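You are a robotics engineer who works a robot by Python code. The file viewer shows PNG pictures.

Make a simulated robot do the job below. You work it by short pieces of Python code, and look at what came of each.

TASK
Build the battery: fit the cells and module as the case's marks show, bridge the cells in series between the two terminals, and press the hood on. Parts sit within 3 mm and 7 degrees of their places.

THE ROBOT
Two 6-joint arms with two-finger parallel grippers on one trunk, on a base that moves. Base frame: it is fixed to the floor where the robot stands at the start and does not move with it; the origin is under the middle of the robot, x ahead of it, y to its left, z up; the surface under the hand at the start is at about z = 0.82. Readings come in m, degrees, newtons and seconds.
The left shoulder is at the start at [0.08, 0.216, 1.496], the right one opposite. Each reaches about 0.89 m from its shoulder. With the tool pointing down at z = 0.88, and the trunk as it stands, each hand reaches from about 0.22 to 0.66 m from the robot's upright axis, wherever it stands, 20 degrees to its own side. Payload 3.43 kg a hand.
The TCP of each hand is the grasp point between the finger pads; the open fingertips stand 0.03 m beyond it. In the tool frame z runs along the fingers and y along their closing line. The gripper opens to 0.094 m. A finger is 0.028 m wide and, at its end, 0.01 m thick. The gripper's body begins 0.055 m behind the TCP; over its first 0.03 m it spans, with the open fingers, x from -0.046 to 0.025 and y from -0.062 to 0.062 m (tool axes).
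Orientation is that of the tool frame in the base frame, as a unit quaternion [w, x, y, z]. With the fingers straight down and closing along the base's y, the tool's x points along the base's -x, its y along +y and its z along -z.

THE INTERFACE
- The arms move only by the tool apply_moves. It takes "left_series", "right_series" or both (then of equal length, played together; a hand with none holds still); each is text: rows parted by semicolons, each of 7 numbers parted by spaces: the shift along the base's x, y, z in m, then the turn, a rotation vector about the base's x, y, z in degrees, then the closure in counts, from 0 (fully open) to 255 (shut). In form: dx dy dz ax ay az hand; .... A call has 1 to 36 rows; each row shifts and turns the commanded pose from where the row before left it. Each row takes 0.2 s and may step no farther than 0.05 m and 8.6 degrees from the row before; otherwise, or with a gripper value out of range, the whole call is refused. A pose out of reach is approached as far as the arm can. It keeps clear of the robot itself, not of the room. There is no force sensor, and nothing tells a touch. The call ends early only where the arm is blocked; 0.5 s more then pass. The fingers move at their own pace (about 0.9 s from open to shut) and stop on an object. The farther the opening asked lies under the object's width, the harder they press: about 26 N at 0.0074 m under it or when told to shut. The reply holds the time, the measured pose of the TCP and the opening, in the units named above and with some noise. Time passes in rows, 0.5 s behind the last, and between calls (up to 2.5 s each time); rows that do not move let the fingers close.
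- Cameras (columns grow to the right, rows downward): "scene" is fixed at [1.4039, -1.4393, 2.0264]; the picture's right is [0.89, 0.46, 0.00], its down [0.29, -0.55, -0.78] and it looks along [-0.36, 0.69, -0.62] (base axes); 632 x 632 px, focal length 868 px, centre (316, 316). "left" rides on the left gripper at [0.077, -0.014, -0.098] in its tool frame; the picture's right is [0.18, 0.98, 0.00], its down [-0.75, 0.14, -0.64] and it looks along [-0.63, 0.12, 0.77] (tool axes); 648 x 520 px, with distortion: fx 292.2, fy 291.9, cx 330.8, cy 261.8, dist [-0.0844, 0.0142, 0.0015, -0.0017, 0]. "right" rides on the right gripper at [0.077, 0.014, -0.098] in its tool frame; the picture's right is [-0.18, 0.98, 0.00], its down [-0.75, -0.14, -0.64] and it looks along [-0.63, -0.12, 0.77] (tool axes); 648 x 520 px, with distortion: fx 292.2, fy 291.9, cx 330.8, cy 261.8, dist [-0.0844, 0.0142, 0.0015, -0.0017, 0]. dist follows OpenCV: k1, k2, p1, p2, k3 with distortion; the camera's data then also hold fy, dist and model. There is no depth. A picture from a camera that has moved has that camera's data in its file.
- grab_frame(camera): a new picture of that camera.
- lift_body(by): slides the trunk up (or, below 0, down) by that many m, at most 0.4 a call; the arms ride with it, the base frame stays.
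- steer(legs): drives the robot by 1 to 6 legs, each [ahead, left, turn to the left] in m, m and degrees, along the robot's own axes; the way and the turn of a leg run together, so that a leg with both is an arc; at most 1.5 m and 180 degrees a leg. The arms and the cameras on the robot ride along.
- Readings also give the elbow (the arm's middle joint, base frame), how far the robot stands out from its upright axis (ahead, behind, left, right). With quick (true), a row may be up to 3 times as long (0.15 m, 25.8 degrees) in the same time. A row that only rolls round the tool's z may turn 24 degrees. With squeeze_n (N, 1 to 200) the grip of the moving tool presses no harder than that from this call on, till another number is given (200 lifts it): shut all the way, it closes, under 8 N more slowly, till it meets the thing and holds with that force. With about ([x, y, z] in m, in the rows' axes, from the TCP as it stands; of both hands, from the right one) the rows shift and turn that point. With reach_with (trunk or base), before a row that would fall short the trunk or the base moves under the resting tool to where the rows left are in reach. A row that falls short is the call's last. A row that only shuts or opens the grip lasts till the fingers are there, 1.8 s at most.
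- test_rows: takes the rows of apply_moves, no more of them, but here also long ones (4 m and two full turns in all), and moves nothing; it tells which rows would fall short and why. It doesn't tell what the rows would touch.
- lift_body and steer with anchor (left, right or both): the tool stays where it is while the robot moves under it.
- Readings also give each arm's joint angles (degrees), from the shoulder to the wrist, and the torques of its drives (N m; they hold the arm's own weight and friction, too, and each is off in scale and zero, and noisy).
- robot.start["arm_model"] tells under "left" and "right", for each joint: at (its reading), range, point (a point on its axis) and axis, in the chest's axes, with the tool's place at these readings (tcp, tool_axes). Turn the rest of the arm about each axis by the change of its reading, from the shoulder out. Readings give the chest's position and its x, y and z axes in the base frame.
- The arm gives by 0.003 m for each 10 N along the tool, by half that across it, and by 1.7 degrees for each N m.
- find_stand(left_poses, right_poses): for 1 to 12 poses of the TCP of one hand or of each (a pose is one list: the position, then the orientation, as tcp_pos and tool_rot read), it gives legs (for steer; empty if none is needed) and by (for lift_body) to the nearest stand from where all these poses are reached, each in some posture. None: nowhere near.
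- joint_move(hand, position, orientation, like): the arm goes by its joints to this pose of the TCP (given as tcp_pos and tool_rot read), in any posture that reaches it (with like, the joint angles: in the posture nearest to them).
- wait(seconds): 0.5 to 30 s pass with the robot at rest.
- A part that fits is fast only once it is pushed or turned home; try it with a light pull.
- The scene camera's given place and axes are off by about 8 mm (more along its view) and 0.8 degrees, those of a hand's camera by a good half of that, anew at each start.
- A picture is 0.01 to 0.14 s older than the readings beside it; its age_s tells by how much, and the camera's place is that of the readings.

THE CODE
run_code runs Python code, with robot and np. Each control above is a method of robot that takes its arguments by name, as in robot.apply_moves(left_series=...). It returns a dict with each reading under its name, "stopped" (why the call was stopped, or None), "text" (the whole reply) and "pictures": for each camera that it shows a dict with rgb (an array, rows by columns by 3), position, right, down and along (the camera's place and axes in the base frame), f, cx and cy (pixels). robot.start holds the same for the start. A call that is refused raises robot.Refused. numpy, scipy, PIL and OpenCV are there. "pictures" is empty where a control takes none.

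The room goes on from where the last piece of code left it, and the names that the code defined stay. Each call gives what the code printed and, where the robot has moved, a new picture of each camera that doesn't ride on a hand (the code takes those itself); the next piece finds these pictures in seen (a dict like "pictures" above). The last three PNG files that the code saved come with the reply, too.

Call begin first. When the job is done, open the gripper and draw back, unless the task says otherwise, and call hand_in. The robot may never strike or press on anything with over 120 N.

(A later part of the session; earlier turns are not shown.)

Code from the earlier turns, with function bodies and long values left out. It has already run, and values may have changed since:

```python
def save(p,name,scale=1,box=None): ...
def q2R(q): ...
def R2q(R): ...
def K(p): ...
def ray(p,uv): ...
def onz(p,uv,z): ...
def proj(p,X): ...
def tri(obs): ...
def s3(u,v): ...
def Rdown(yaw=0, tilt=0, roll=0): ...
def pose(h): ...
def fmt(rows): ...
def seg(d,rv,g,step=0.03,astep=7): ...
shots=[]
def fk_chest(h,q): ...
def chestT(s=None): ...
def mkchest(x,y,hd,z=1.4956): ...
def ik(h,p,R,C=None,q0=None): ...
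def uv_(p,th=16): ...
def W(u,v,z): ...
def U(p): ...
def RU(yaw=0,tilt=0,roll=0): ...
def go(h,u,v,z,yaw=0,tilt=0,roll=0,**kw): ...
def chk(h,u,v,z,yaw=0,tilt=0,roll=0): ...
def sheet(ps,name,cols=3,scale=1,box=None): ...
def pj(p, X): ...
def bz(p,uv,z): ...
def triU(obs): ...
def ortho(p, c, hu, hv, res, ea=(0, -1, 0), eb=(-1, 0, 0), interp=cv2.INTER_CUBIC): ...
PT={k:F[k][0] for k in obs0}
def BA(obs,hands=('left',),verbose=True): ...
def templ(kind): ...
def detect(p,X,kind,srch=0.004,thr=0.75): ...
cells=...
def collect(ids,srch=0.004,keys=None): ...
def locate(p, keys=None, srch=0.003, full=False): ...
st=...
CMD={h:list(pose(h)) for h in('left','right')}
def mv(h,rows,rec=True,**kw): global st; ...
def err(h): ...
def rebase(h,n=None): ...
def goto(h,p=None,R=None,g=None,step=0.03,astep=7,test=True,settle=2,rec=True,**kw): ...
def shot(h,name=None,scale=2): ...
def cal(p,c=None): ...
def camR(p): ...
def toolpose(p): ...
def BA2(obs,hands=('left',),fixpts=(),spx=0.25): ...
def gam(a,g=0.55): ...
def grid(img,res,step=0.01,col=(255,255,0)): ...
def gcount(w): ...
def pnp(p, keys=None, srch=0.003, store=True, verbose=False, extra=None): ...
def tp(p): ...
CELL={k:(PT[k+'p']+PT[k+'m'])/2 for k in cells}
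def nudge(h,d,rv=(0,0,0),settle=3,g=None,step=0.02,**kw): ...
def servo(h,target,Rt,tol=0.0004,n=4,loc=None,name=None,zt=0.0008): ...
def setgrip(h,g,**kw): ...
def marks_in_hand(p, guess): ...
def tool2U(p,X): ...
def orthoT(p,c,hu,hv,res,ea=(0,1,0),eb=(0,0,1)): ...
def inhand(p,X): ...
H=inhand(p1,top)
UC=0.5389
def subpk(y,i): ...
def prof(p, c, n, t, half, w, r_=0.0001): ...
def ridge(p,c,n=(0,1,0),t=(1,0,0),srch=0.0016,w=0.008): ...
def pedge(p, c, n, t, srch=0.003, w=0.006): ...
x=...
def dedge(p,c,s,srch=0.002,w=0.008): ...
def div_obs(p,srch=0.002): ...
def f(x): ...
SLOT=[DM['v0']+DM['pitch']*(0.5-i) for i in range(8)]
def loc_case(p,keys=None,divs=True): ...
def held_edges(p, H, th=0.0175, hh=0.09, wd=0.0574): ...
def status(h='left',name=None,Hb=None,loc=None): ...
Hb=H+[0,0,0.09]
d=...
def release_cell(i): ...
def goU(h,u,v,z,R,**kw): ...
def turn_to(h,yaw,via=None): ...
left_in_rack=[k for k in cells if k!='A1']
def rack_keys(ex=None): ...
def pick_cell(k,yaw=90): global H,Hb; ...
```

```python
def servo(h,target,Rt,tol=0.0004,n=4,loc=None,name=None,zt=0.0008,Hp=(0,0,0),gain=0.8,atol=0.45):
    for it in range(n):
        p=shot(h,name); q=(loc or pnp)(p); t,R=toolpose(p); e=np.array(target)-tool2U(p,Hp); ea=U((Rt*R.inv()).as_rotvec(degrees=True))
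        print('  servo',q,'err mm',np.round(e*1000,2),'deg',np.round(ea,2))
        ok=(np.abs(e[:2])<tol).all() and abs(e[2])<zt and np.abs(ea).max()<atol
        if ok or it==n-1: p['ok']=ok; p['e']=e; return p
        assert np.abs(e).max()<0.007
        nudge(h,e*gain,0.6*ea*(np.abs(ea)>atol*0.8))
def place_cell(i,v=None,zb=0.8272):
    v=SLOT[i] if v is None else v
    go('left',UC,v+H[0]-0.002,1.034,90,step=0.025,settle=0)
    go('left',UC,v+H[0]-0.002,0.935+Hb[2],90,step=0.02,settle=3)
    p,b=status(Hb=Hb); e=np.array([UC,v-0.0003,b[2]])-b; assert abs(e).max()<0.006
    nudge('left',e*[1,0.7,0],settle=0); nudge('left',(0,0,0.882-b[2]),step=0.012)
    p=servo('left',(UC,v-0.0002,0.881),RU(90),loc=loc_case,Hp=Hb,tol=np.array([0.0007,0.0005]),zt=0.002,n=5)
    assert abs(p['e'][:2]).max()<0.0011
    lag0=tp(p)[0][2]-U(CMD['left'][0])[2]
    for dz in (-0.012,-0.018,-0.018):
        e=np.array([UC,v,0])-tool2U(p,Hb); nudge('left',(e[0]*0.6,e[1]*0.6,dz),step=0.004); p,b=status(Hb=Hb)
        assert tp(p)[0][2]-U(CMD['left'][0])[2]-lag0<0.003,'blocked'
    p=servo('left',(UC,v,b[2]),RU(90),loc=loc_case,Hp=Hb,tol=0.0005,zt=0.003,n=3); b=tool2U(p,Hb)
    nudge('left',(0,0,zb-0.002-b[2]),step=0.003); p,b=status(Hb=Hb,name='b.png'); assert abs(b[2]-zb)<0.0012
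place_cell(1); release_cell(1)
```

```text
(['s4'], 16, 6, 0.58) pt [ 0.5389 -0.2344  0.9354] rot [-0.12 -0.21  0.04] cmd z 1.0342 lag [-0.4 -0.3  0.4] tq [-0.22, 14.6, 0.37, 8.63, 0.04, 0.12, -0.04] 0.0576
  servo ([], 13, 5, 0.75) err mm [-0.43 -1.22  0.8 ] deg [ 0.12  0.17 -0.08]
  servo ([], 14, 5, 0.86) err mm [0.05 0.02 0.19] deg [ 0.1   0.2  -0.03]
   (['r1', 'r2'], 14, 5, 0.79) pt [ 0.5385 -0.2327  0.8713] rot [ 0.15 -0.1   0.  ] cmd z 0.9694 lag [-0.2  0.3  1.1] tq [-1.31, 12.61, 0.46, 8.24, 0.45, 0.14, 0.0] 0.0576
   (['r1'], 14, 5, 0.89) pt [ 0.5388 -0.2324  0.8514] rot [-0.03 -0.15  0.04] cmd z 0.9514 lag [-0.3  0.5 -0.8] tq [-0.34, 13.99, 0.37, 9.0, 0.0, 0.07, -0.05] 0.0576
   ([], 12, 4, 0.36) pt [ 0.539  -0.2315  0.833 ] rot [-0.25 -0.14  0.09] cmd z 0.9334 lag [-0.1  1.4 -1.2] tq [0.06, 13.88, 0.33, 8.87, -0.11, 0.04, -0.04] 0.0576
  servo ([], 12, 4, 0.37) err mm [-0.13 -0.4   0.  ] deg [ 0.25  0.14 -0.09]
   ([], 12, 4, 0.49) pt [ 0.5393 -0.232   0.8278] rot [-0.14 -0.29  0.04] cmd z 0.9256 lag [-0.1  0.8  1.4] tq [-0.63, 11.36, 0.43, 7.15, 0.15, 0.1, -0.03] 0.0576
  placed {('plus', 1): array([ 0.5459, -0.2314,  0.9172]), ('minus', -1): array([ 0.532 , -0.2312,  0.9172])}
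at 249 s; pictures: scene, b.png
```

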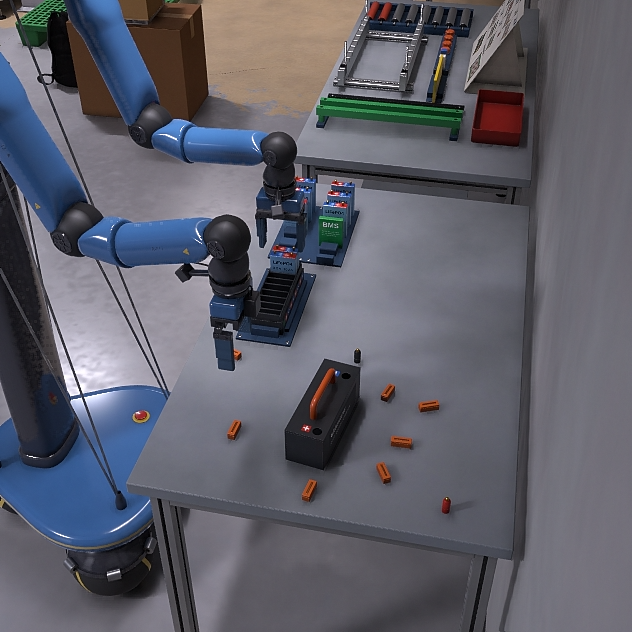

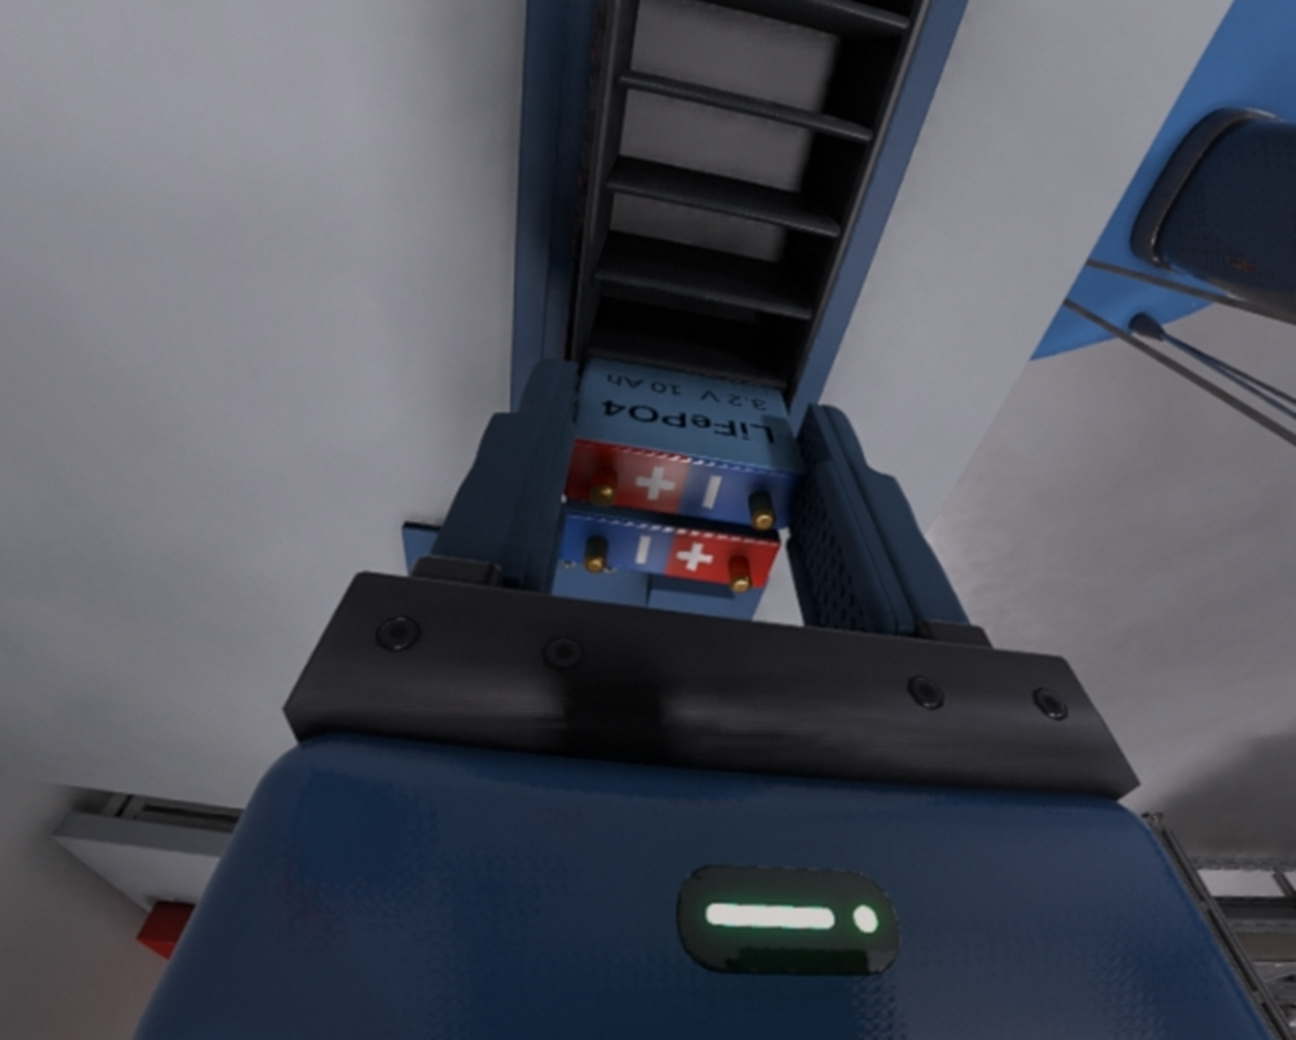

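```python
def place_cell(i,v=None,zb=0.8272,keys=None):
    v=SLOT[i] if v is None else v
    go('left',UC,v+H[0]-0.002,1.034,90,step=0.025,settle=0)
    go('left',UC,v+H[0]-0.002,0.935+Hb[2],90,step=0.02,settle=3)
    p,b=status(Hb=Hb); e=np.array([UC,v-0.0003,b[2]])-b; assert abs(e).max()<0.006
    nudge('left',e*[1,0.6,0],settle=0); nudge('left',(0,0,0.882-b[2]),step=0.012)
    p=servo('left',(UC,v+0.0002,0.881),RU(90),loc=loc_case,Hp=Hb,tol=np.array([0.0007,0.0005]),zt=0.002,n=5)
    assert abs(p['e'][:2]).max()<0.0011
    lag0=tp(p)[0][2]-U(CMD['left'][0])[2]
    for dz in (-0.012,-0.018,-0.018):
        e=np.array([UC,v,0])-tool2U(p,Hb); nudge('left',(e[0]*0.6,e[1]*0.6,dz),step=0.004); p,b=status(Hb=Hb)
        assert tp(p)[0][2]-U(CMD['left'][0])[2]-lag0<0.0035,'blocked'
    p=servo('left',(UC,v,b[2]),RU(90),loc=loc_case,Hp=Hb,tol=0.0005,zt=0.003,n=3); b=tool2U(p,Hb)
    nudge('left',(0,0,zb-0.002-b[2]),step=0.003); p,b=status(Hb=Hb,name='b.png'); assert abs(b[2]-zb)<0.0013
pick_cell('A4'); place_cell(2); release_cell(2)
pick_cell('A3'); place_cell(3); release_cell(3)
```

```text
above (11, 0.32) [-0.0991  2.0796 -0.0275]
  servo (11, 0.26) err mm [ 1.6  -1.32  1.24] deg [ 0.01  0.25 -0.13]
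  servo (10, 0.18) err mm [-0.06 -0.76 -0.15] deg [ 0.03  0.3  -0.09]
  held 0.0576 (8, 0.08) 2 [-3.3255 -0.0389  8.3395]
  edges [-0.85 -0.95 -0.98  0.23 -0.55] 0.0576
   ([], 16, 6, 0.52) pt [ 0.5385 -0.2552  0.9345] rot [-0.13 -0.16  0.  ] cmd z 1.0333 lag [-0.7  0.8 -0.5] tq [-0.51, 14.71, 0.37, 8.8, 0.03, 0.08, -0.02] 0.0576
  servo (['r1', 'r2'], 13, 5, 0.67) err mm [-0.84  1.76  0.56] deg [ 0.07  0.15 -0.03]
  servo (['r1', 'r2'], 13, 5, 0.72) err mm [-0.65  0.36 -0.01] deg [ 0.1   0.12 -0.07]
   (['r2'], 15, 5, 0.66) pt [ 0.5386 -0.2537  0.8694] rot [-0.22 -0.42  0.08] cmd z 0.9693 lag [-0.4  0.4 -1.5] tq [0.01, 12.91, 0.4, 8.59, 0.09, -0.28, -0.08] 0.0576
   ([], 14, 4, 0.31) pt [ 0.5384 -0.2532  0.8519] rot [-0.11 -0.37  0.02] cmd z 0.9513 lag [-0.7  0.8 -1. ] tq [-0.49, 13.63, 0.44, 8.63, 0.1, -0.18, -0.04] 0.0576
   ([], 12, 4, 0.4) pt [ 0.5392 -0.2542  0.8346] rot [-0.07 -0.22 -0.03] cmd z 0.9333 lag [ 0.1  0.1 -0.3] tq [-0.24, 13.87, 0.53, 9.08, 0.04, 0.11, -0.04] 0.0576
  servo ([], 12, 4, 0.4) err mm [-0.3   0.31  0.  ] deg [0.07 0.22 0.03]
   ([], 11, 4, 0.67) pt [ 0.5385 -0.2534  0.8277] rot [-0.08 -0.22  0.03] cmd z 0.9239 lag [-0.6  0.9  2.2] tq [-0.4, 11.25, 0.41, 7.24, 0.06, 0.12, -0.05] 0.0576
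  placed {('plus', -1): array([ 0.5309, -0.2528,  0.9172])}
goto err [-3.4515  0.7869 -0.9025 -0.2743 -0.2071 -0.0522]
goto err [-4.0472  0.2288  1.5975 -0.2053 -0.2985 -0.0522]
  above (5, 0.04) [ 3.3664  0.5553 -0.1001]
  servo (5, 0.09) err mm [-1.37 -1.65 -0.37] deg [ 0.04  0.16 -0.05]
  servo (5, 0.06) err mm [-0.5   0.14  0.99] deg [0.09 0.23 0.03]
  held 0.0575 (4, 0.04) 2 [-4.5743 -0.0292  7.3467]
  edges [-0.91 -0.9  -0.88  0.63 -0.5 ] 0.0575
goto err [-0.3729 -3.1158 -0.5925 -0.1829 -0.1381 -0.0522]
   ([], 16, 6, 0.52) pt [ 0.5393 -0.2788  0.9342] rot [-0.11 -0.05  0.01] cmd z 1.0323 lag [ 0.3 -0.8 -0.8] tq [-0.37, 15.1, 0.41, 8.89, 0.03, 0.1, -0.05] 0.0575
  servo ([], 14, 5, 0.74) err mm [ 1.24  1.11 -1.55] deg [ 0.12  0.03 -0.06]
  servo ([], 14, 5, 0.84) err mm [ 1.04 -0.31 -0.2 ] deg [0.08 0.19 0.  ]
  servo ([], 13, 5, 0.62) err mm [-0.3 -1.4 -0.5] deg [ 0.05  0.04 -0.04]
  servo ([], 13, 5, 0.67) err mm [-0.14  0.4  -0.42] deg [-0.02  0.09 -0.02]
   ([], 13, 5, 0.6) pt [ 0.5396 -0.2758  0.868 ] rot [-0.1   0.17  0.12] cmd z 0.9663 lag [-0.2  0.9 -1. ] tq [0.5, 16.78, 0.52, 9.31, -0.15, 0.58, -0.11] 0.0575
   ([], 12, 4, 0.47) pt [ 0.54   -0.2758  0.8504] rot [-0.15 -0.05  0.02] cmd z 0.9483 lag [ 0.3  1.  -0.5] tq [-0.24, 15.52, 0.42, 9.14, -0.06, 0.39, -0.08] 0.0575
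   ([], 12, 4, 0.59) pt [ 0.54   -0.2759  0.8325] rot [-0.04 -0.03  0.06] cmd z 0.9303 lag [ 1.   0.7 -0.5] tq [-0.25, 15.48, 0.46, 9.03, 0.02, 0.21, -0.05] 0.0575
  servo ([], 12, 4, 0.6) err mm [-1.11  0.12  0.  ] deg [ 0.04  0.03 -0.06]
  servo ([], 13, 4, 0.49) err mm [-0.33 -0.59  0.28] deg [0.04 0.12 0.03]
  servo ([], 13, 4, 0.48) err mm [-0.36 -0.6   0.23] deg [0.05 0.13 0.04]
   ([], 12, 4, 0.45) pt [ 0.5398 -0.2754  0.8276] rot [-0.01 -0.22 -0.03] cmd z 0.9235 lag [1.6 1.6 1.5] tq [-0.74, 12.19, 0.35, 7.01, 0.24, 0.11, -0.04] 0.0575
  placed {('minus', -1): array([ 0.5323, -0.2748,  0.9172])}
at 309 s; pictures: scene, a.png, b.png
```

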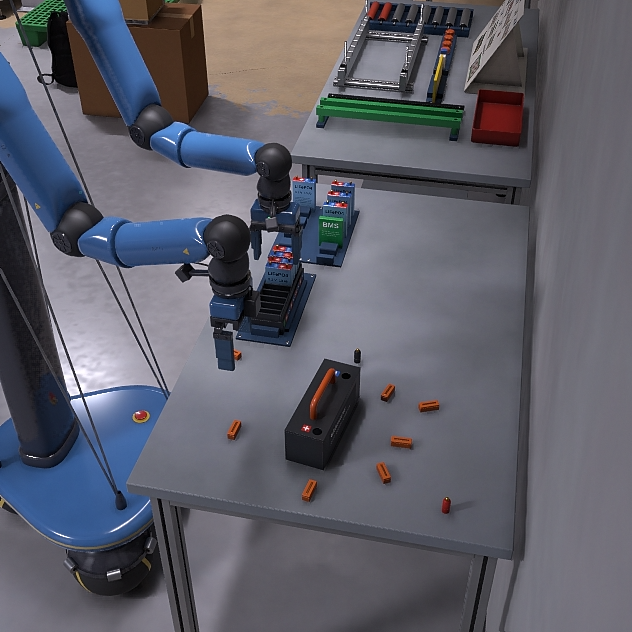

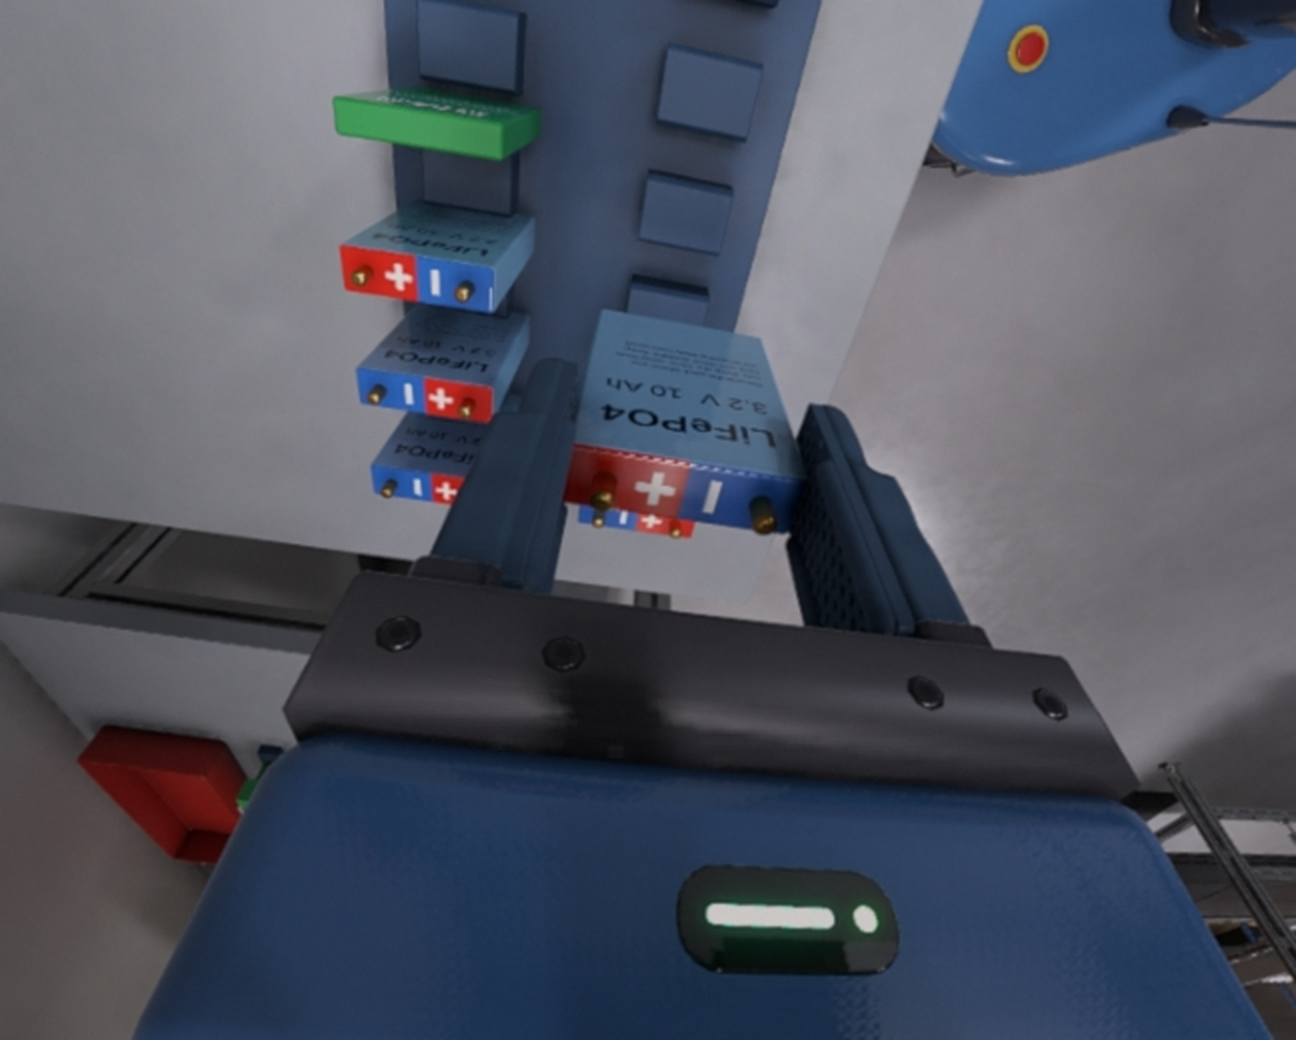

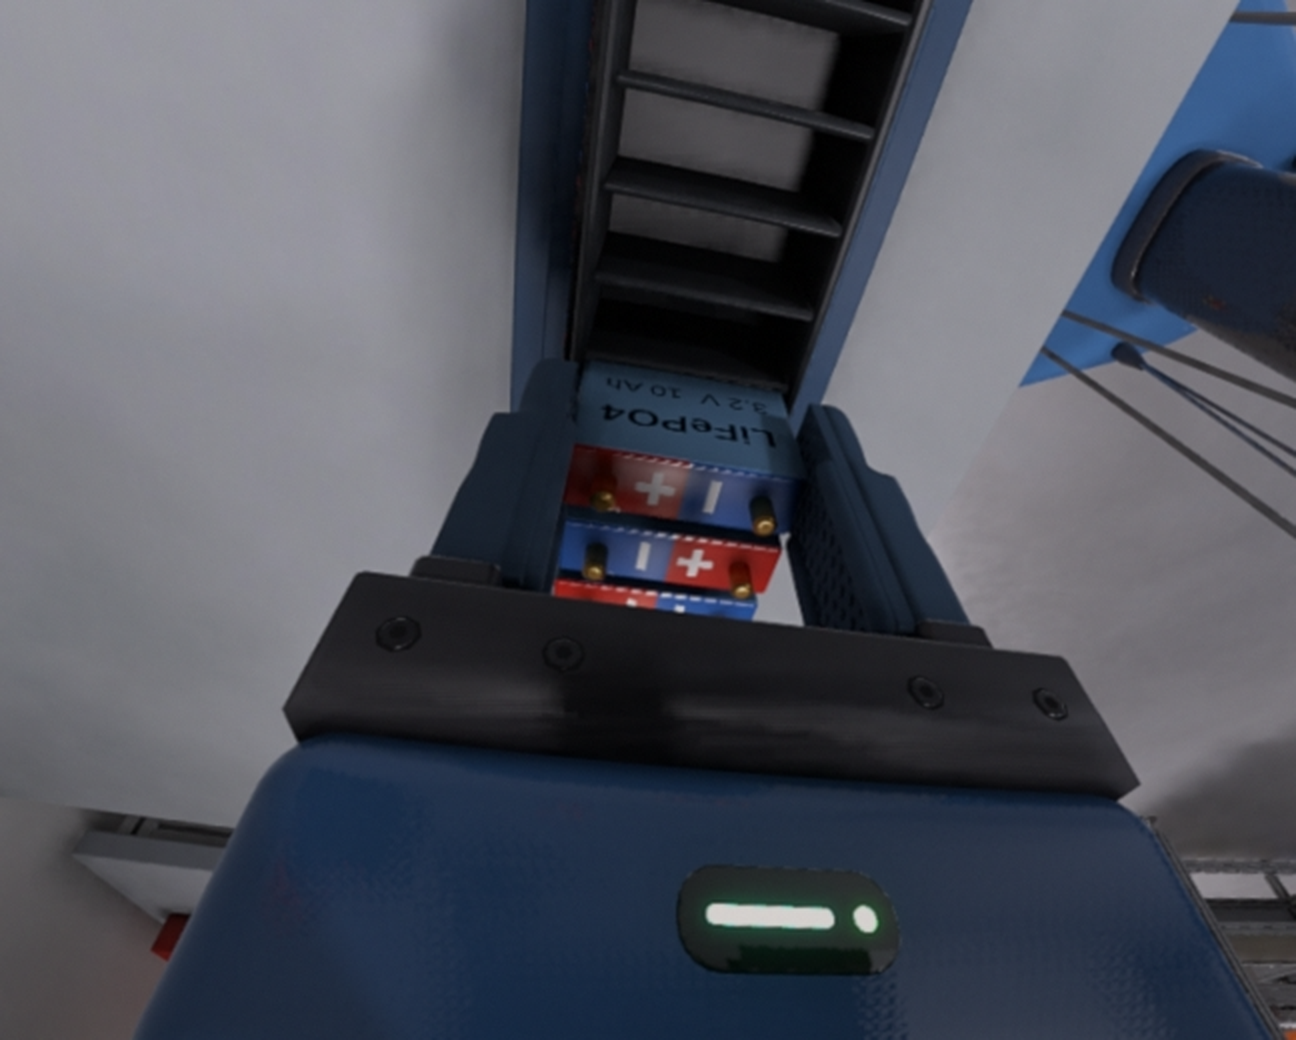

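```python
pick_cell('A5'); place_cell(4); release_cell(4)
pick_cell('B3'); place_cell(5); release_cell(5)
```

```text
above (7, 0.1) [-1.7645 -0.7219  1.6794]
  servo (7, 0.1) err mm [ 1.33 -0.75 -0.11] deg [ 0.13  0.24 -0.03]
  servo (7, 0.08) err mm [ 0.27  0.57 -0.34] deg [0.15 0.3  0.01]
  held 0.0572 (5, 0.04) 2 [-4.9919 -0.0184  8.7392]
  edges [-0.96 -0.96 -0.89 -0.01 -0.34] 0.0572
goto err [ 2.963   1.1849 -0.3425 -0.0914 -0.069  -0.0522]
   ([], 16, 5, 0.48) pt [ 0.5416 -0.2996  0.9345] rot [ 0.02 -0.16 -0.04] cmd z 1.0337 lag [ 2.4  0.2 -0.5] tq [-0.28, 15.47, 0.37, 8.8, 0.02, 0.13, -0.06] 0.0572
  servo ([], 14, 5, 0.59) err mm [ 0.95 -0.52 -0.09] deg [ 0.12  0.26 -0.02]
  servo ([], 13, 5, 0.61) err mm [ 0.39  0.51 -0.09] deg [0.07 0.24 0.07]
  servo ([], 13, 5, 0.61) err mm [ 0.4   0.46 -0.05] deg [0.07 0.24 0.06]
   ([], 15, 5, 0.64) pt [ 0.5394 -0.2972  0.8685] rot [-0.06 -0.19 -0.03] cmd z 0.969 lag [ 1.5  1.7 -1.8] tq [-0.44, 15.44, 0.4, 8.93, 0.02, 0.12, -0.04] 0.0572
   ([], 13, 4, 0.54) pt [ 0.5394 -0.2978  0.8521] rot [-0.03 -0.22  0.08] cmd z 0.951 lag [ 1.8  1.3 -0.2] tq [-0.63, 14.42, 0.55, 8.72, 0.19, -0.07, -0.05] 0.0572
   ([], 13, 4, 0.51) pt [ 0.5391 -0.2978  0.8327] rot [-0.12 -0.42  0.05] cmd z 0.933 lag [ 1.4  1.4 -1.6] tq [-1.01, 14.0, 0.42, 8.37, 0.32, -0.26, -0.03] 0.0572
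  servo ([], 13, 4, 0.51) err mm [-0.2   0.07  0.  ] deg [ 0.12  0.42 -0.05]
   ([], 12, 4, 0.51) pt [ 0.5391 -0.2978  0.8275] rot [ 0.06 -0.26  0.03] cmd z 0.9256 lag [1.7 1.1 0.6] tq [-1.13, 12.26, 0.47, 7.05, 0.36, -0.01, -0.09] 0.0572
  placed {('plus', -1): array([ 0.5314, -0.2978,  0.9172])}
goto err [ 2.2348  3.1183  0.4975 -0.0448 -0.3211  0.0392]
goto err [ 3.1427  1.4872 -1.4025 -0.0448 -0.3211  0.0392]
  above (3, 0.08) [-3.4847 -1.8849  1.7414]
  servo (2, 0.1) err mm [ 2.11  2.49 -2.9 ] deg [ 0.03  0.32 -0.12]
  servo (1, 0.01) err mm [ 0.41 -0.44  0.02] deg [ 0.04  0.24 -0.12]
  held 0.0575 (0, None) 2 [-4.3973  0.0796  8.5788]
  edges [-0.39 -0.5  -0.47 -0.26  0.6 ] 0.0575
goto err [ 0.8699  0.8453 -2.9025 -0.0224 -0.1606  0.0392]
   (['s1'], 15, 3, 0.83) pt [ 0.5402 -0.3204  0.933 ] rot [-0.07 -0.15  0.08] cmd z 1.0336 lag [ 1.2  1.4 -2. ] tq [-0.45, 15.92, 0.45, 8.86, 0.02, 0.14, -0.05] 0.0575
  servo (['s1'], 12, 3, 0.97) err mm [ 0.17  1.77 -1.1 ] deg [-0.    0.27 -0.16]
  servo (['s1'], 13, 3, 1.15) err mm [-1.19  0.69 -0.89] deg [ 0.11  0.17 -0.08]
  servo (['s1'], 13, 3, 1.19) err mm [0.68 0.19 0.46] deg [ 0.13  0.15 -0.06]
   (['s1'], 13, 3, 1.05) pt [ 0.5388 -0.3188  0.8696] rot [-0.28 -0.41  0.14] cmd z 0.9689 lag [ 1.1  1.1 -0.7] tq [0.31, 13.82, 0.44, 8.37, -0.01, -0.39, -0.08] 0.0575
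   (['s1'], 15, 3, 1.25) pt [ 0.5384 -0.3188  0.8507] rot [-0.22 -0.2  -0.  ] cmd z 0.9509 lag [ 1.   1.6 -1.7] tq [-0.13, 15.76, 0.55, 8.81, -0.09, -0.01, -0.01] 0.0575
   (['s1'], 12, 3, 1.11) pt [ 0.5384 -0.3196  0.8334] rot [-0.11 -0.19  0.14] cmd z 0.9329 lag [ 0.7  1.1 -0.9] tq [-0.5, 15.8, 0.46, 9.21, 0.09, 0.19, -0.04] 0.0575
  servo (['s1'], 12, 3, 1.12) err mm [ 0.46 -0.09 -0.  ] deg [ 0.11  0.19 -0.14]
   (['s1'], 12, 3, 1.14) pt [ 0.5384 -0.3196  0.8271] rot [-0.15 -0.35  0.06] cmd z 0.9247 lag [0.4 1.2 1. ] tq [-0.62, 11.42, 0.5, 6.85, 0.12, -0.45, -0.04] 0.0575
  placed {('minus', -1): array([ 0.531 , -0.3196,  0.9172])}
at 368 s; pictures: scene, a.png, b.png
```

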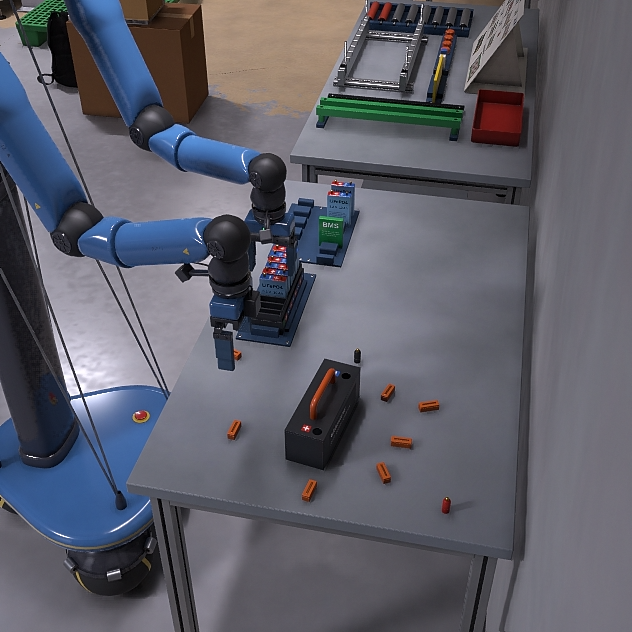

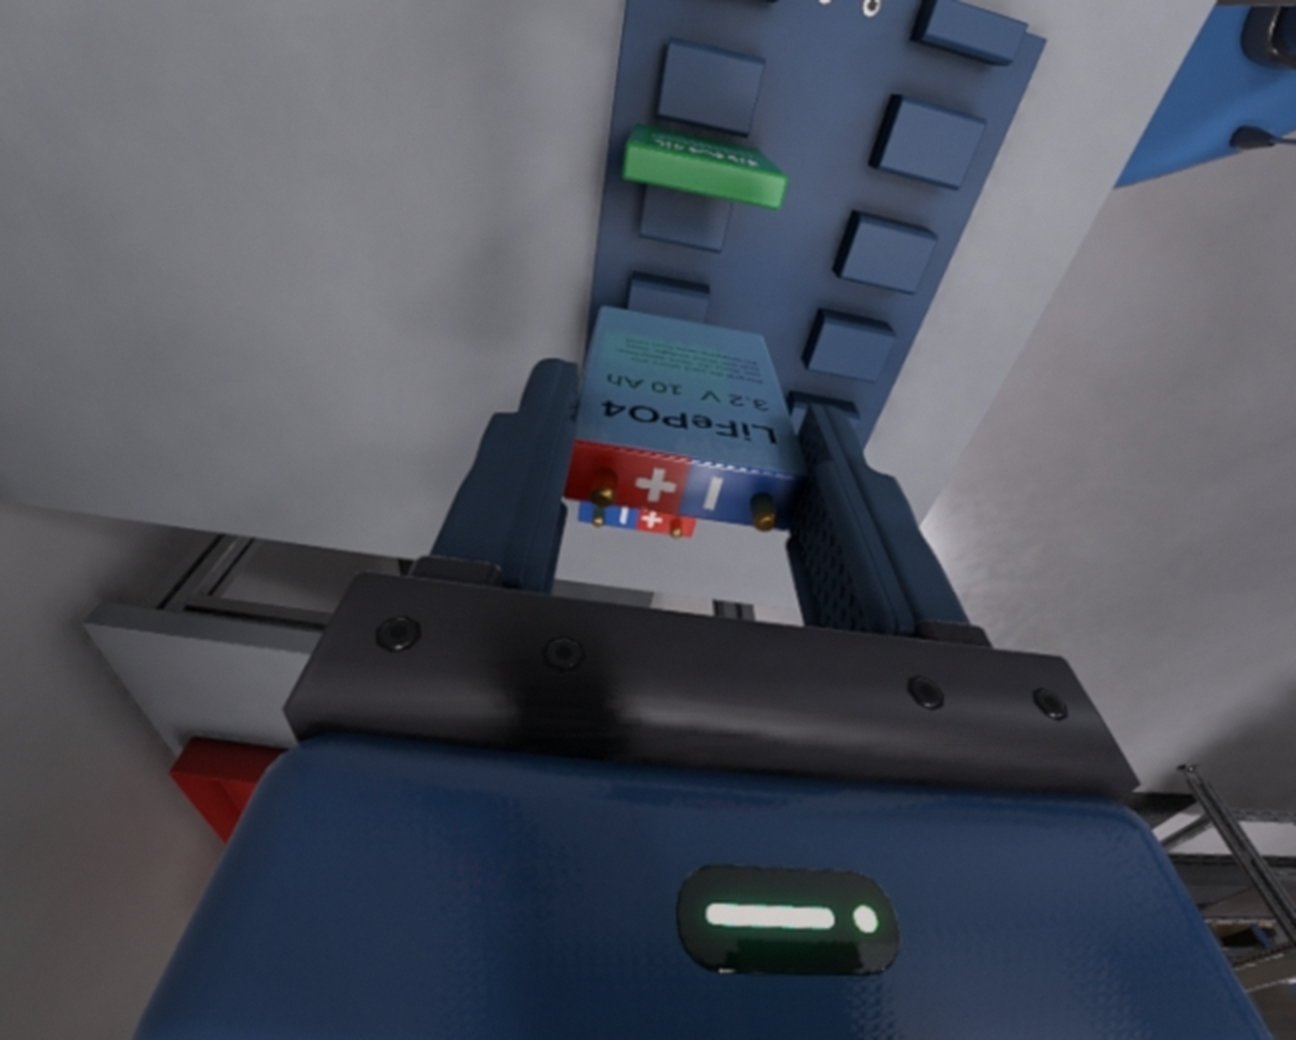

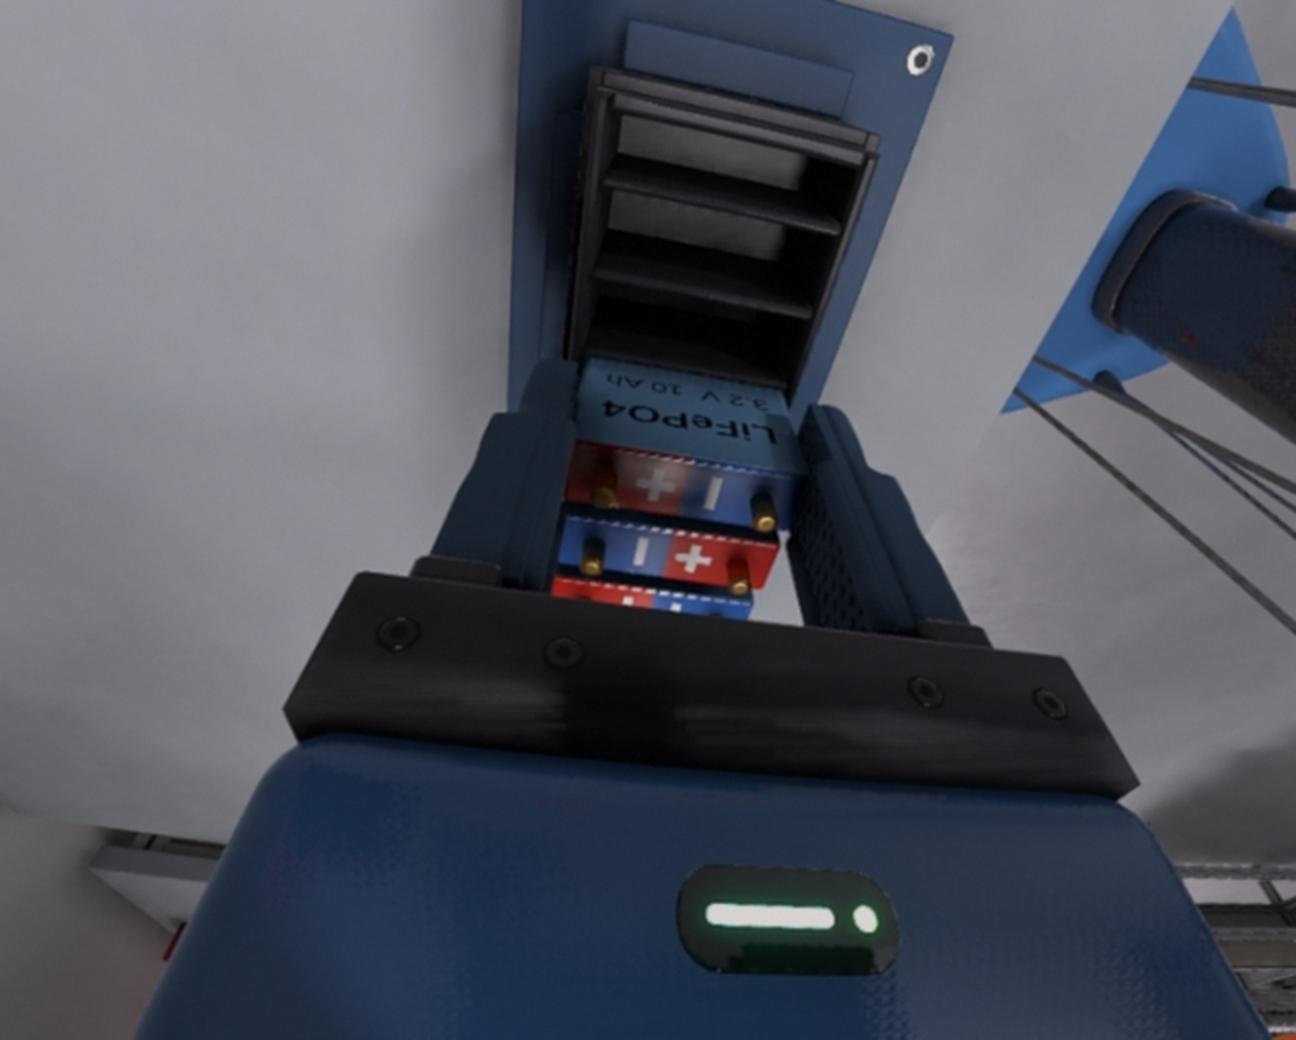

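```python
pick_cell('B4'); place_cell(6); release_cell(6)
pick_cell('B5',-90)
go('left',0.57,0.02,1.034,-90,settle=0); turn_to('left',90,via=0)
p2=shot('left','a.png'); print(held_edges(p2,H),st['left_opening'],st['left_joint angles'])
```

```text
goto err [-0.2061  3.0546 -1.4025 -0.1138 -0.2295  0.1082]
  above (5, 0.14) [-1.0427 -0.9406  1.5628]
  servo (2, 0.05) err mm [-0.67  0.66 -0.23] deg [ 0.07  0.06 -0.04]
  held 0.0576 (0, None) 2 [-4.6848 -0.2259  8.811 ]
goto err [ 1.5225  2.4062 -1.1025 -0.1828 -0.138   0.1082]
  edges [-1.01 -1.06 -1.06  0.29  0.07] 0.0576
   (['s1', 's3'], 13, 1, 1.06) pt [ 0.5408 -0.3431  0.9337] rot [-0.11 -0.13 -0.01] cmd z 1.0338 lag [ 1.4  0.7 -1.3] tq [-0.39, 16.46, 0.47, 8.91, 0.03, 0.13, -0.05] 0.0576
  servo (['s1', 's3'], 13, 1, 1.22) err mm [ 1.05  1.81 -0.98] deg [ 0.05  0.2  -0.04]
  servo (['s1', 's3'], 13, 1, 1.21) err mm [-0.18  0.65  0.24] deg [ 0.1   0.12 -0.03]
  servo (['s1', 's3'], 13, 1, 1.11) err mm [ 0.08  0.59 -1.8 ] deg [ 0.14  0.18 -0.03]
  servo (['s1', 's3'], 13, 1, 1.11) err mm [ 0.65 -0.78  0.16] deg [ 0.09  0.16 -0.01]
  servo (['s1', 's3'], 13, 1, 1.12) err mm [-0.01  0.45  0.12] deg [ 0.09  0.13 -0.04]
   (['s1', 's3'], 13, 1, 1.16) pt [ 0.5397 -0.3422  0.8687] rot [-0.1   0.03 -0.03] cmd z 0.9682 lag [ 1.2 -1.1 -0.7] tq [-0.14, 17.18, 0.41, 8.93, -0.12, 0.32, -0.04] 0.0576
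   (['s1', 's3'], 12, 1, 1.35) pt [ 0.5394 -0.3423  0.851 ] rot [-0.38 -0.16 -0.14] cmd z 0.9502 lag [ 1.1 -1.  -0.3] tq [0.6, 14.9, 0.35, 8.62, -0.45, -0.15, -0.01] 0.0576
   (['s1', 's3'], 10, 1, 1.3) pt [ 0.5392 -0.3424  0.8336] rot [-0.49 -0.19 -0.07] cmd z 0.9322 lag [ 1.1 -1.3  0.2] tq [1.3, 14.38, 0.39, 8.23, -0.73, -0.33, -0.05] 0.0576
  servo (['s1', 's3'], 10, 1, 1.29) err mm [-0.33  0.74  0.  ] deg [0.49 0.19 0.07]
  servo (['s1', 's3'], 10, 1, 1.11) err mm [0.09 0.24 0.02] deg [0.07 0.15 0.08]
   (['s1', 's3'], 10, 1, 0.89) pt [ 0.5385 -0.3414  0.8284] rot [-0.34 -0.13 -0.11] cmd z 0.9238 lag [ 0.7 -1.6  3.3] tq [1.22, 12.62, 0.42, 5.96, -0.77, -0.1, -0.04] 0.0576
  placed {('plus', -1): array([ 0.5306, -0.3405,  0.9172])}
  above (4, 0.29) [1.3994 0.8255 1.9745]
  servo (4, 0.41) err mm [-0.47  0.17 -0.32] deg [ 0.05 -0.02 -0.13]
  held 0.0578 (2, 0.49) 2 [-4.8907  0.0828  9.7155]
  edges [-0.29 -0.46 -0.74 -0.72 -0.19] 0.0578
[-0.47 -0.5  -0.45 -0.06  0.3 ] 0.0578 [16.1, 23.3, 0.0, 84.5, 0.0, -107.5, 73.9]
at 425 s; pictures: scene, b.png, a.png
```

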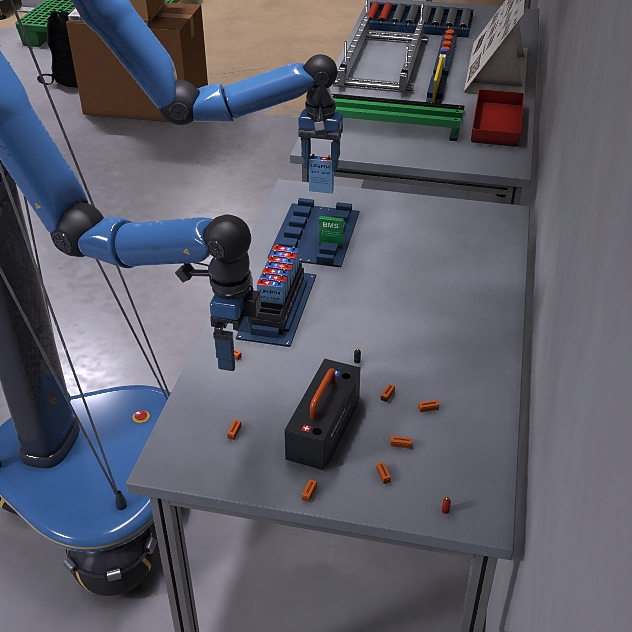

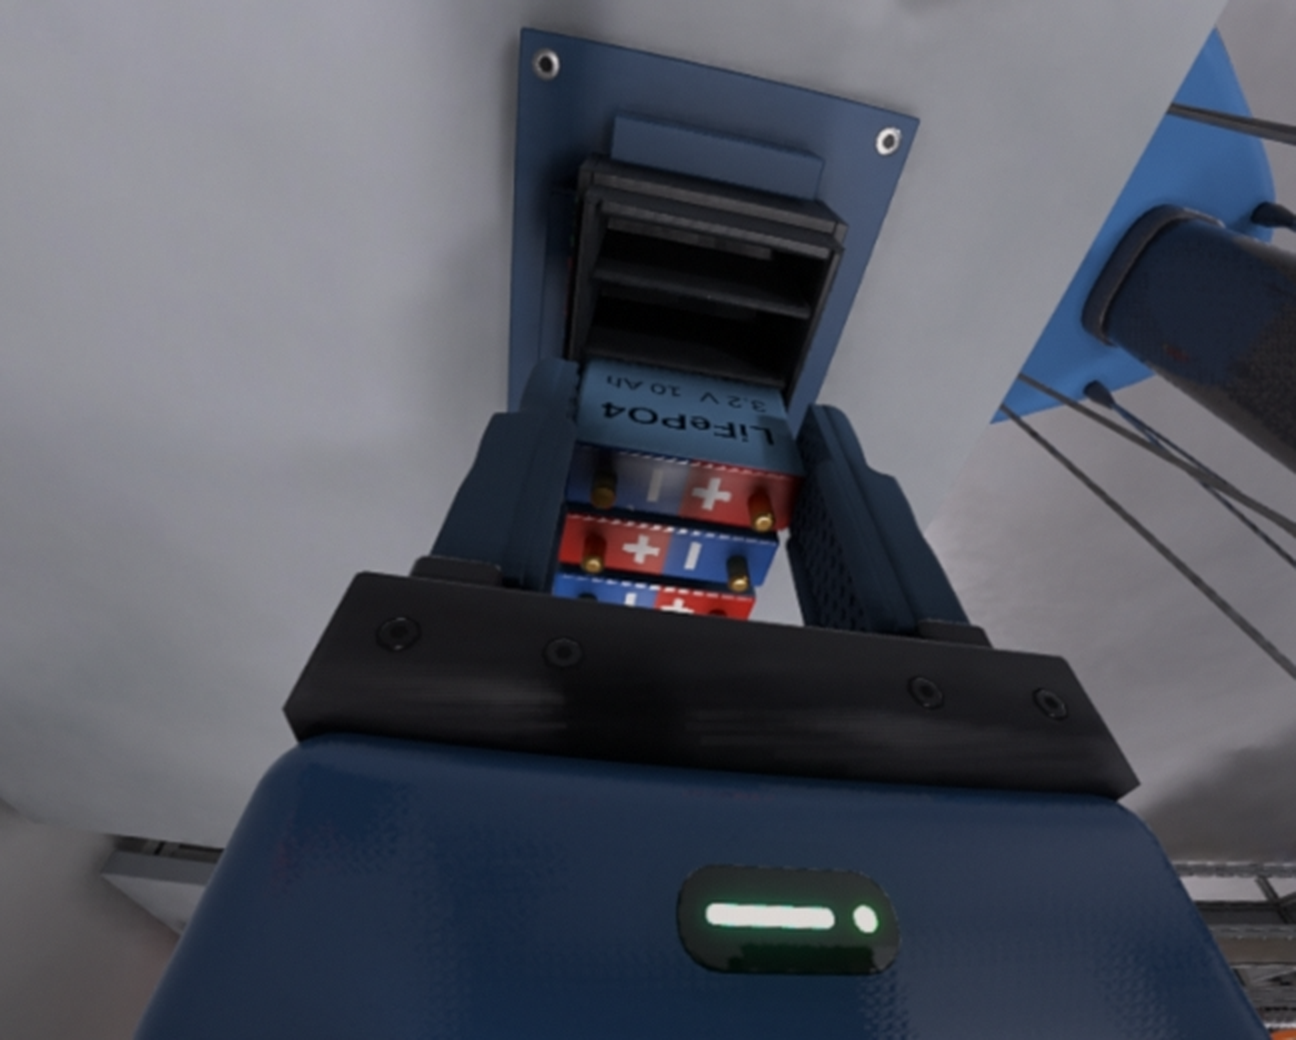

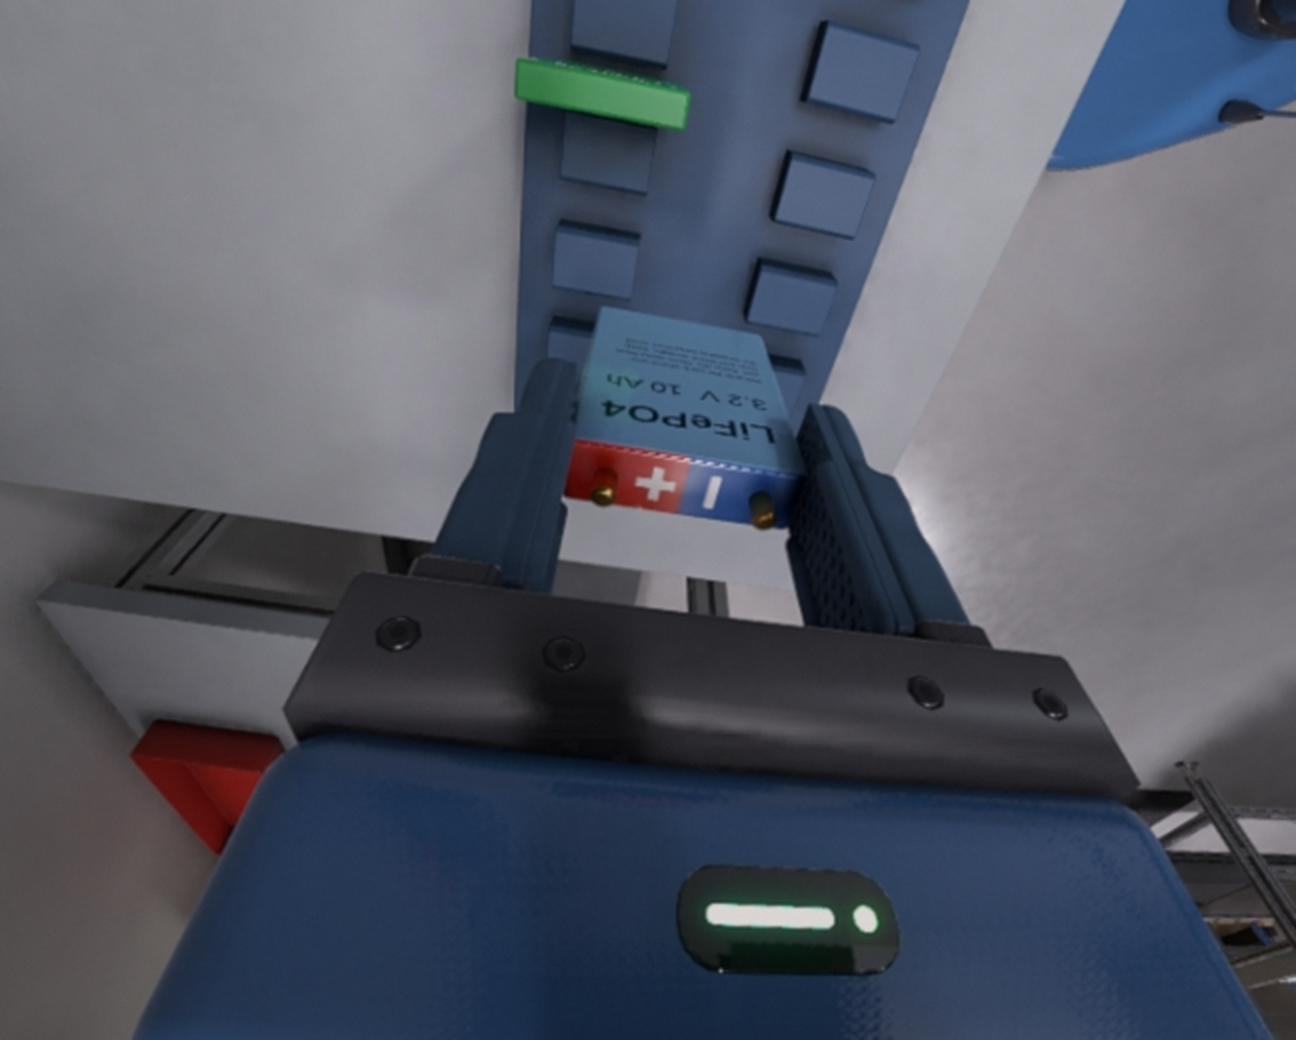

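```python
cand=[q for q in shots if q['hand']=='left' and 'cmd' in q and U(q['cmd'][0])[1]<-0.315 and q['id']>100]
for q in cand[::3]:
    print(q['id'],np.round(U(q['cmd'][0]),3),'d',np.round(U(q['d'][:3])*1000,2),np.round(np.degrees(U(q['d'][3:])),2))
    print('   scr',{k:np.round((bz(q,d,PT[k][2])-PT[k])[:2]*1000,2) for k in('s1','s3') if (d:=detect(q,PT[k],'ring',0.002,0.7)) is not None})
    print('   edges',[[round(x*1000,2) for v in np.arange(-0.18,-0.42,-0.02) if (x:=pedge(q,(u,v,0.824),(s,0,0),(0,1,0),0.0015)) is not None] for s,u in((1,UC+0.0604),(-1,UC-0.06005))])
    print('   div',[(k,s,bool(f_),round(x*1000,2)) for k,s,f_,uv,x in div_obs(q)], 'end',[None if (x:=pedge(q,(u,-0.4245,0.824),(0,-1,0),(1,0,0))) is None else round(x*1000,2) for u in (0.505,0.54,0.575)])
print('ref end',[[None if (x:=pedge(shots[i],(u,-0.4245,0.824),(0,-1,0),(1,0,0))) is None else round(x*1000,2) for u in (0.505,0.54,0.575)] for i in (70,62,78,63,4)])
print('ref end2',[[None if (x:=pedge(shots[i],(u,-0.1655,0.824),(0,1,0),(1,0,0))) is None else round(x*1000,2) for u in (0.505,0.54,0.575)] for i in (43,44,50,54,59,16)])
```

```text
183 [ 0.539 -0.326  1.034] d [ 0.49  0.08 -0.05] [-0.   -0.03  0.03]
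   scr {'s1': array([0.03, 0.35])}
   edges [[np.float64(-0.03), np.float64(-0.01), np.float64(0.01), np.float64(0.08), np.float64(0.15), np.float64(0.06), np.float64(-0.01), np.float64(0.1)], [np.float64(0.26), np.float64(-0.06), np.float64(0.04), np.float64(0.1), np.float64(0.12), np.float64(0.1), np.float64(0.12)]]
   div [(6, -1, True, np.float64(0.43)), (7, 1, False, np.float64(0.41)), (7, -1, True, np.float64(0.37))] end [np.float64(0.42), None, None]
186 [ 0.537 -0.324  0.981] d [1.11 0.89 0.65] [ 0.01 -0.04  0.05]
   scr {'s1': array([0.06, 0.19])}
   edges [[np.float64(-0.04), np.float64(-0.1), np.float64(-0.01), np.float64(0.12), np.float64(-0.02), np.float64(0.04), np.float64(0.0)], [np.float64(-0.05), np.float64(0.02), np.float64(0.09), np.float64(0.15), np.float64(0.14), np.float64(0.13)]]
   div [(6, -1, True, np.float64(0.71)), (7, 1, False, np.float64(0.44)), (7, -1, True, np.float64(0.6))] end [None, None, None]
189 [ 0.537 -0.325  0.933] d [ 0.75 -0.77  0.66] [-0.03 -0.02  0.02]
   scr {'s1': array([0.1 , 0.13])}
   edges [[np.float64(0.03), np.float64(-0.09), np.float64(-0.08), np.float64(-0.01), np.float64(-0.06), np.float64(0.1), np.float64(0.17)], [np.float64(0.12), np.float64(0.14), np.float64(0.16), np.float64(0.14), np.float64(0.14)]]
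   div [(6, -1, True, np.float64(0.61)), (7, 1, False, np.float64(1.0)), (7, -1, True, np.float64(0.4))] end [None, None, None]
192 [ 0.537 -0.325  0.925] d [ 0.21 -0.59  0.34] [-0.03 -0.01  0.03]
   scr {'s1': array([0.09, 0.12])}
   edges [[np.float64(0.02), np.float64(0.02), np.float64(0.1), np.float64(0.1)], [np.float64(0.06), np.float64(0.13), np.float64(0.15), np.float64(0.16), np.float64(0.15), np.float64(0.15)]]
   div [(6, -1, True, np.float64(0.74)), (7, 1, False, np.float64(0.92)), (7, -1, True, np.float64(0.48))] end [None, None, None]
199 [ 0.538 -0.346  0.981] d [-0.12 -0.89  1.2 ] [-0.03  0.01  0.01]
   scr {'s1': array([ 0.11, -0.03]), 's3': array([-0.14,  0.32])}
   edges [[np.float64(0.03), np.float64(0.0), np.float64(0.03), np.float64(0.13), np.float64(0.08), np.float64(0.07)], [np.float64(-0.21), np.float64(-0.07), np.float64(0.0), np.float64(0.04), np.float64(0.1), np.float64(0.11), np.float64(0.16)]]
   div [(7, -1, True, np.float64(0.86))] end [np.float64(0.74), np.float64(0.65), np.float64(0.61)]
202 [ 0.538 -0.346  0.98 ] d [ 0.75 -0.24  0.03] [-0.01 -0.03 -0.  ]
   scr {'s1': array([ 0.05, -0.04]), 's3': array([-0.12,  0.29])}
   edges [[np.float64(0.11), np.float64(0.03), np.float64(0.09), np.float64(0.2), np.float64(0.07), np.float64(0.12)], [np.float64(-0.09), np.float64(-0.03), np.float64(0.02), np.float64(0.07), np.float64(0.13), np.float64(0.13), np.float64(0.15)]]
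   div [(7, -1, True, np.float64(0.88))] end [np.float64(0.79), np.float64(0.69), np.float64(0.64)]
205 [ 0.538 -0.345  0.932] d [ 0.28 -0.95  0.  ] [-0.04 -0.01 -0.05]
   scr {'s1': array([ 0.07, -0.03]), 's3': array([-0.06,  0.2 ])}
   edges [[np.float64(0.06), np.float64(0.23), np.float64(0.02), np.float64(0.07), np.float64(0.11), np.float64(0.11)], [np.float64(0.07), np.float64(0.14), np.float64(0.16), np.float64(0.2)]]
   div [(7, -1, True, np.float64(1.01))] end [np.float64(0.75), np.float64(0.64), np.float64(0.66)]
208 [ 0.537 -0.344  0.924] d [ 0.46 -0.97  0.71] [-0.04 -0.01 -0.05]
   scr {'s1': array([ 0.09, -0.05]), 's3': array([-0.07,  0.19])}
   edges [[np.float64(0.18), np.float64(0.08), np.float64(0.02), np.float64(0.05), np.float64(-0.01), np.float64(0.04)], [np.float64(-0.0), np.float64(0.08), np.float64(0.13), np.float64(0.17)]]
   div [(7, -1, True, np.float64(0.44))] end [np.float64(0.73), np.float64(0.66), np.float64(0.64)]
ref end [[np.float64(1.22), np.float64(1.23), None], [np.float64(1.5), np.float64(1.54), np.float64(1.73)], [np.float64(1.13), np.float64(0.94), np.float64(0.81)], [np.float64(0.83), np.float64(0.78), np.float64(0.85)], [np.float64(0.81), np.float64(0.86), np.float64(1.0)]]
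ref end2 [[np.float64(1.12), np.float64(0.99), np.float64(1.06)], [np.float64(1.07), np.float64(1.05), np.float64(0.98)], [np.float64(1.38), np.float64(1.25), np.float64(1.42)], [np.float64(1.94), np.float64(1.95), np.float64(1.91)], [np.float64(1.3), np.float64(1.18), np.float64(1.22)], [np.float64(1.05), np.float64(1.06), np.float64(1.07)]]
at 425 s; pictures: none, as the robot has not moved
```

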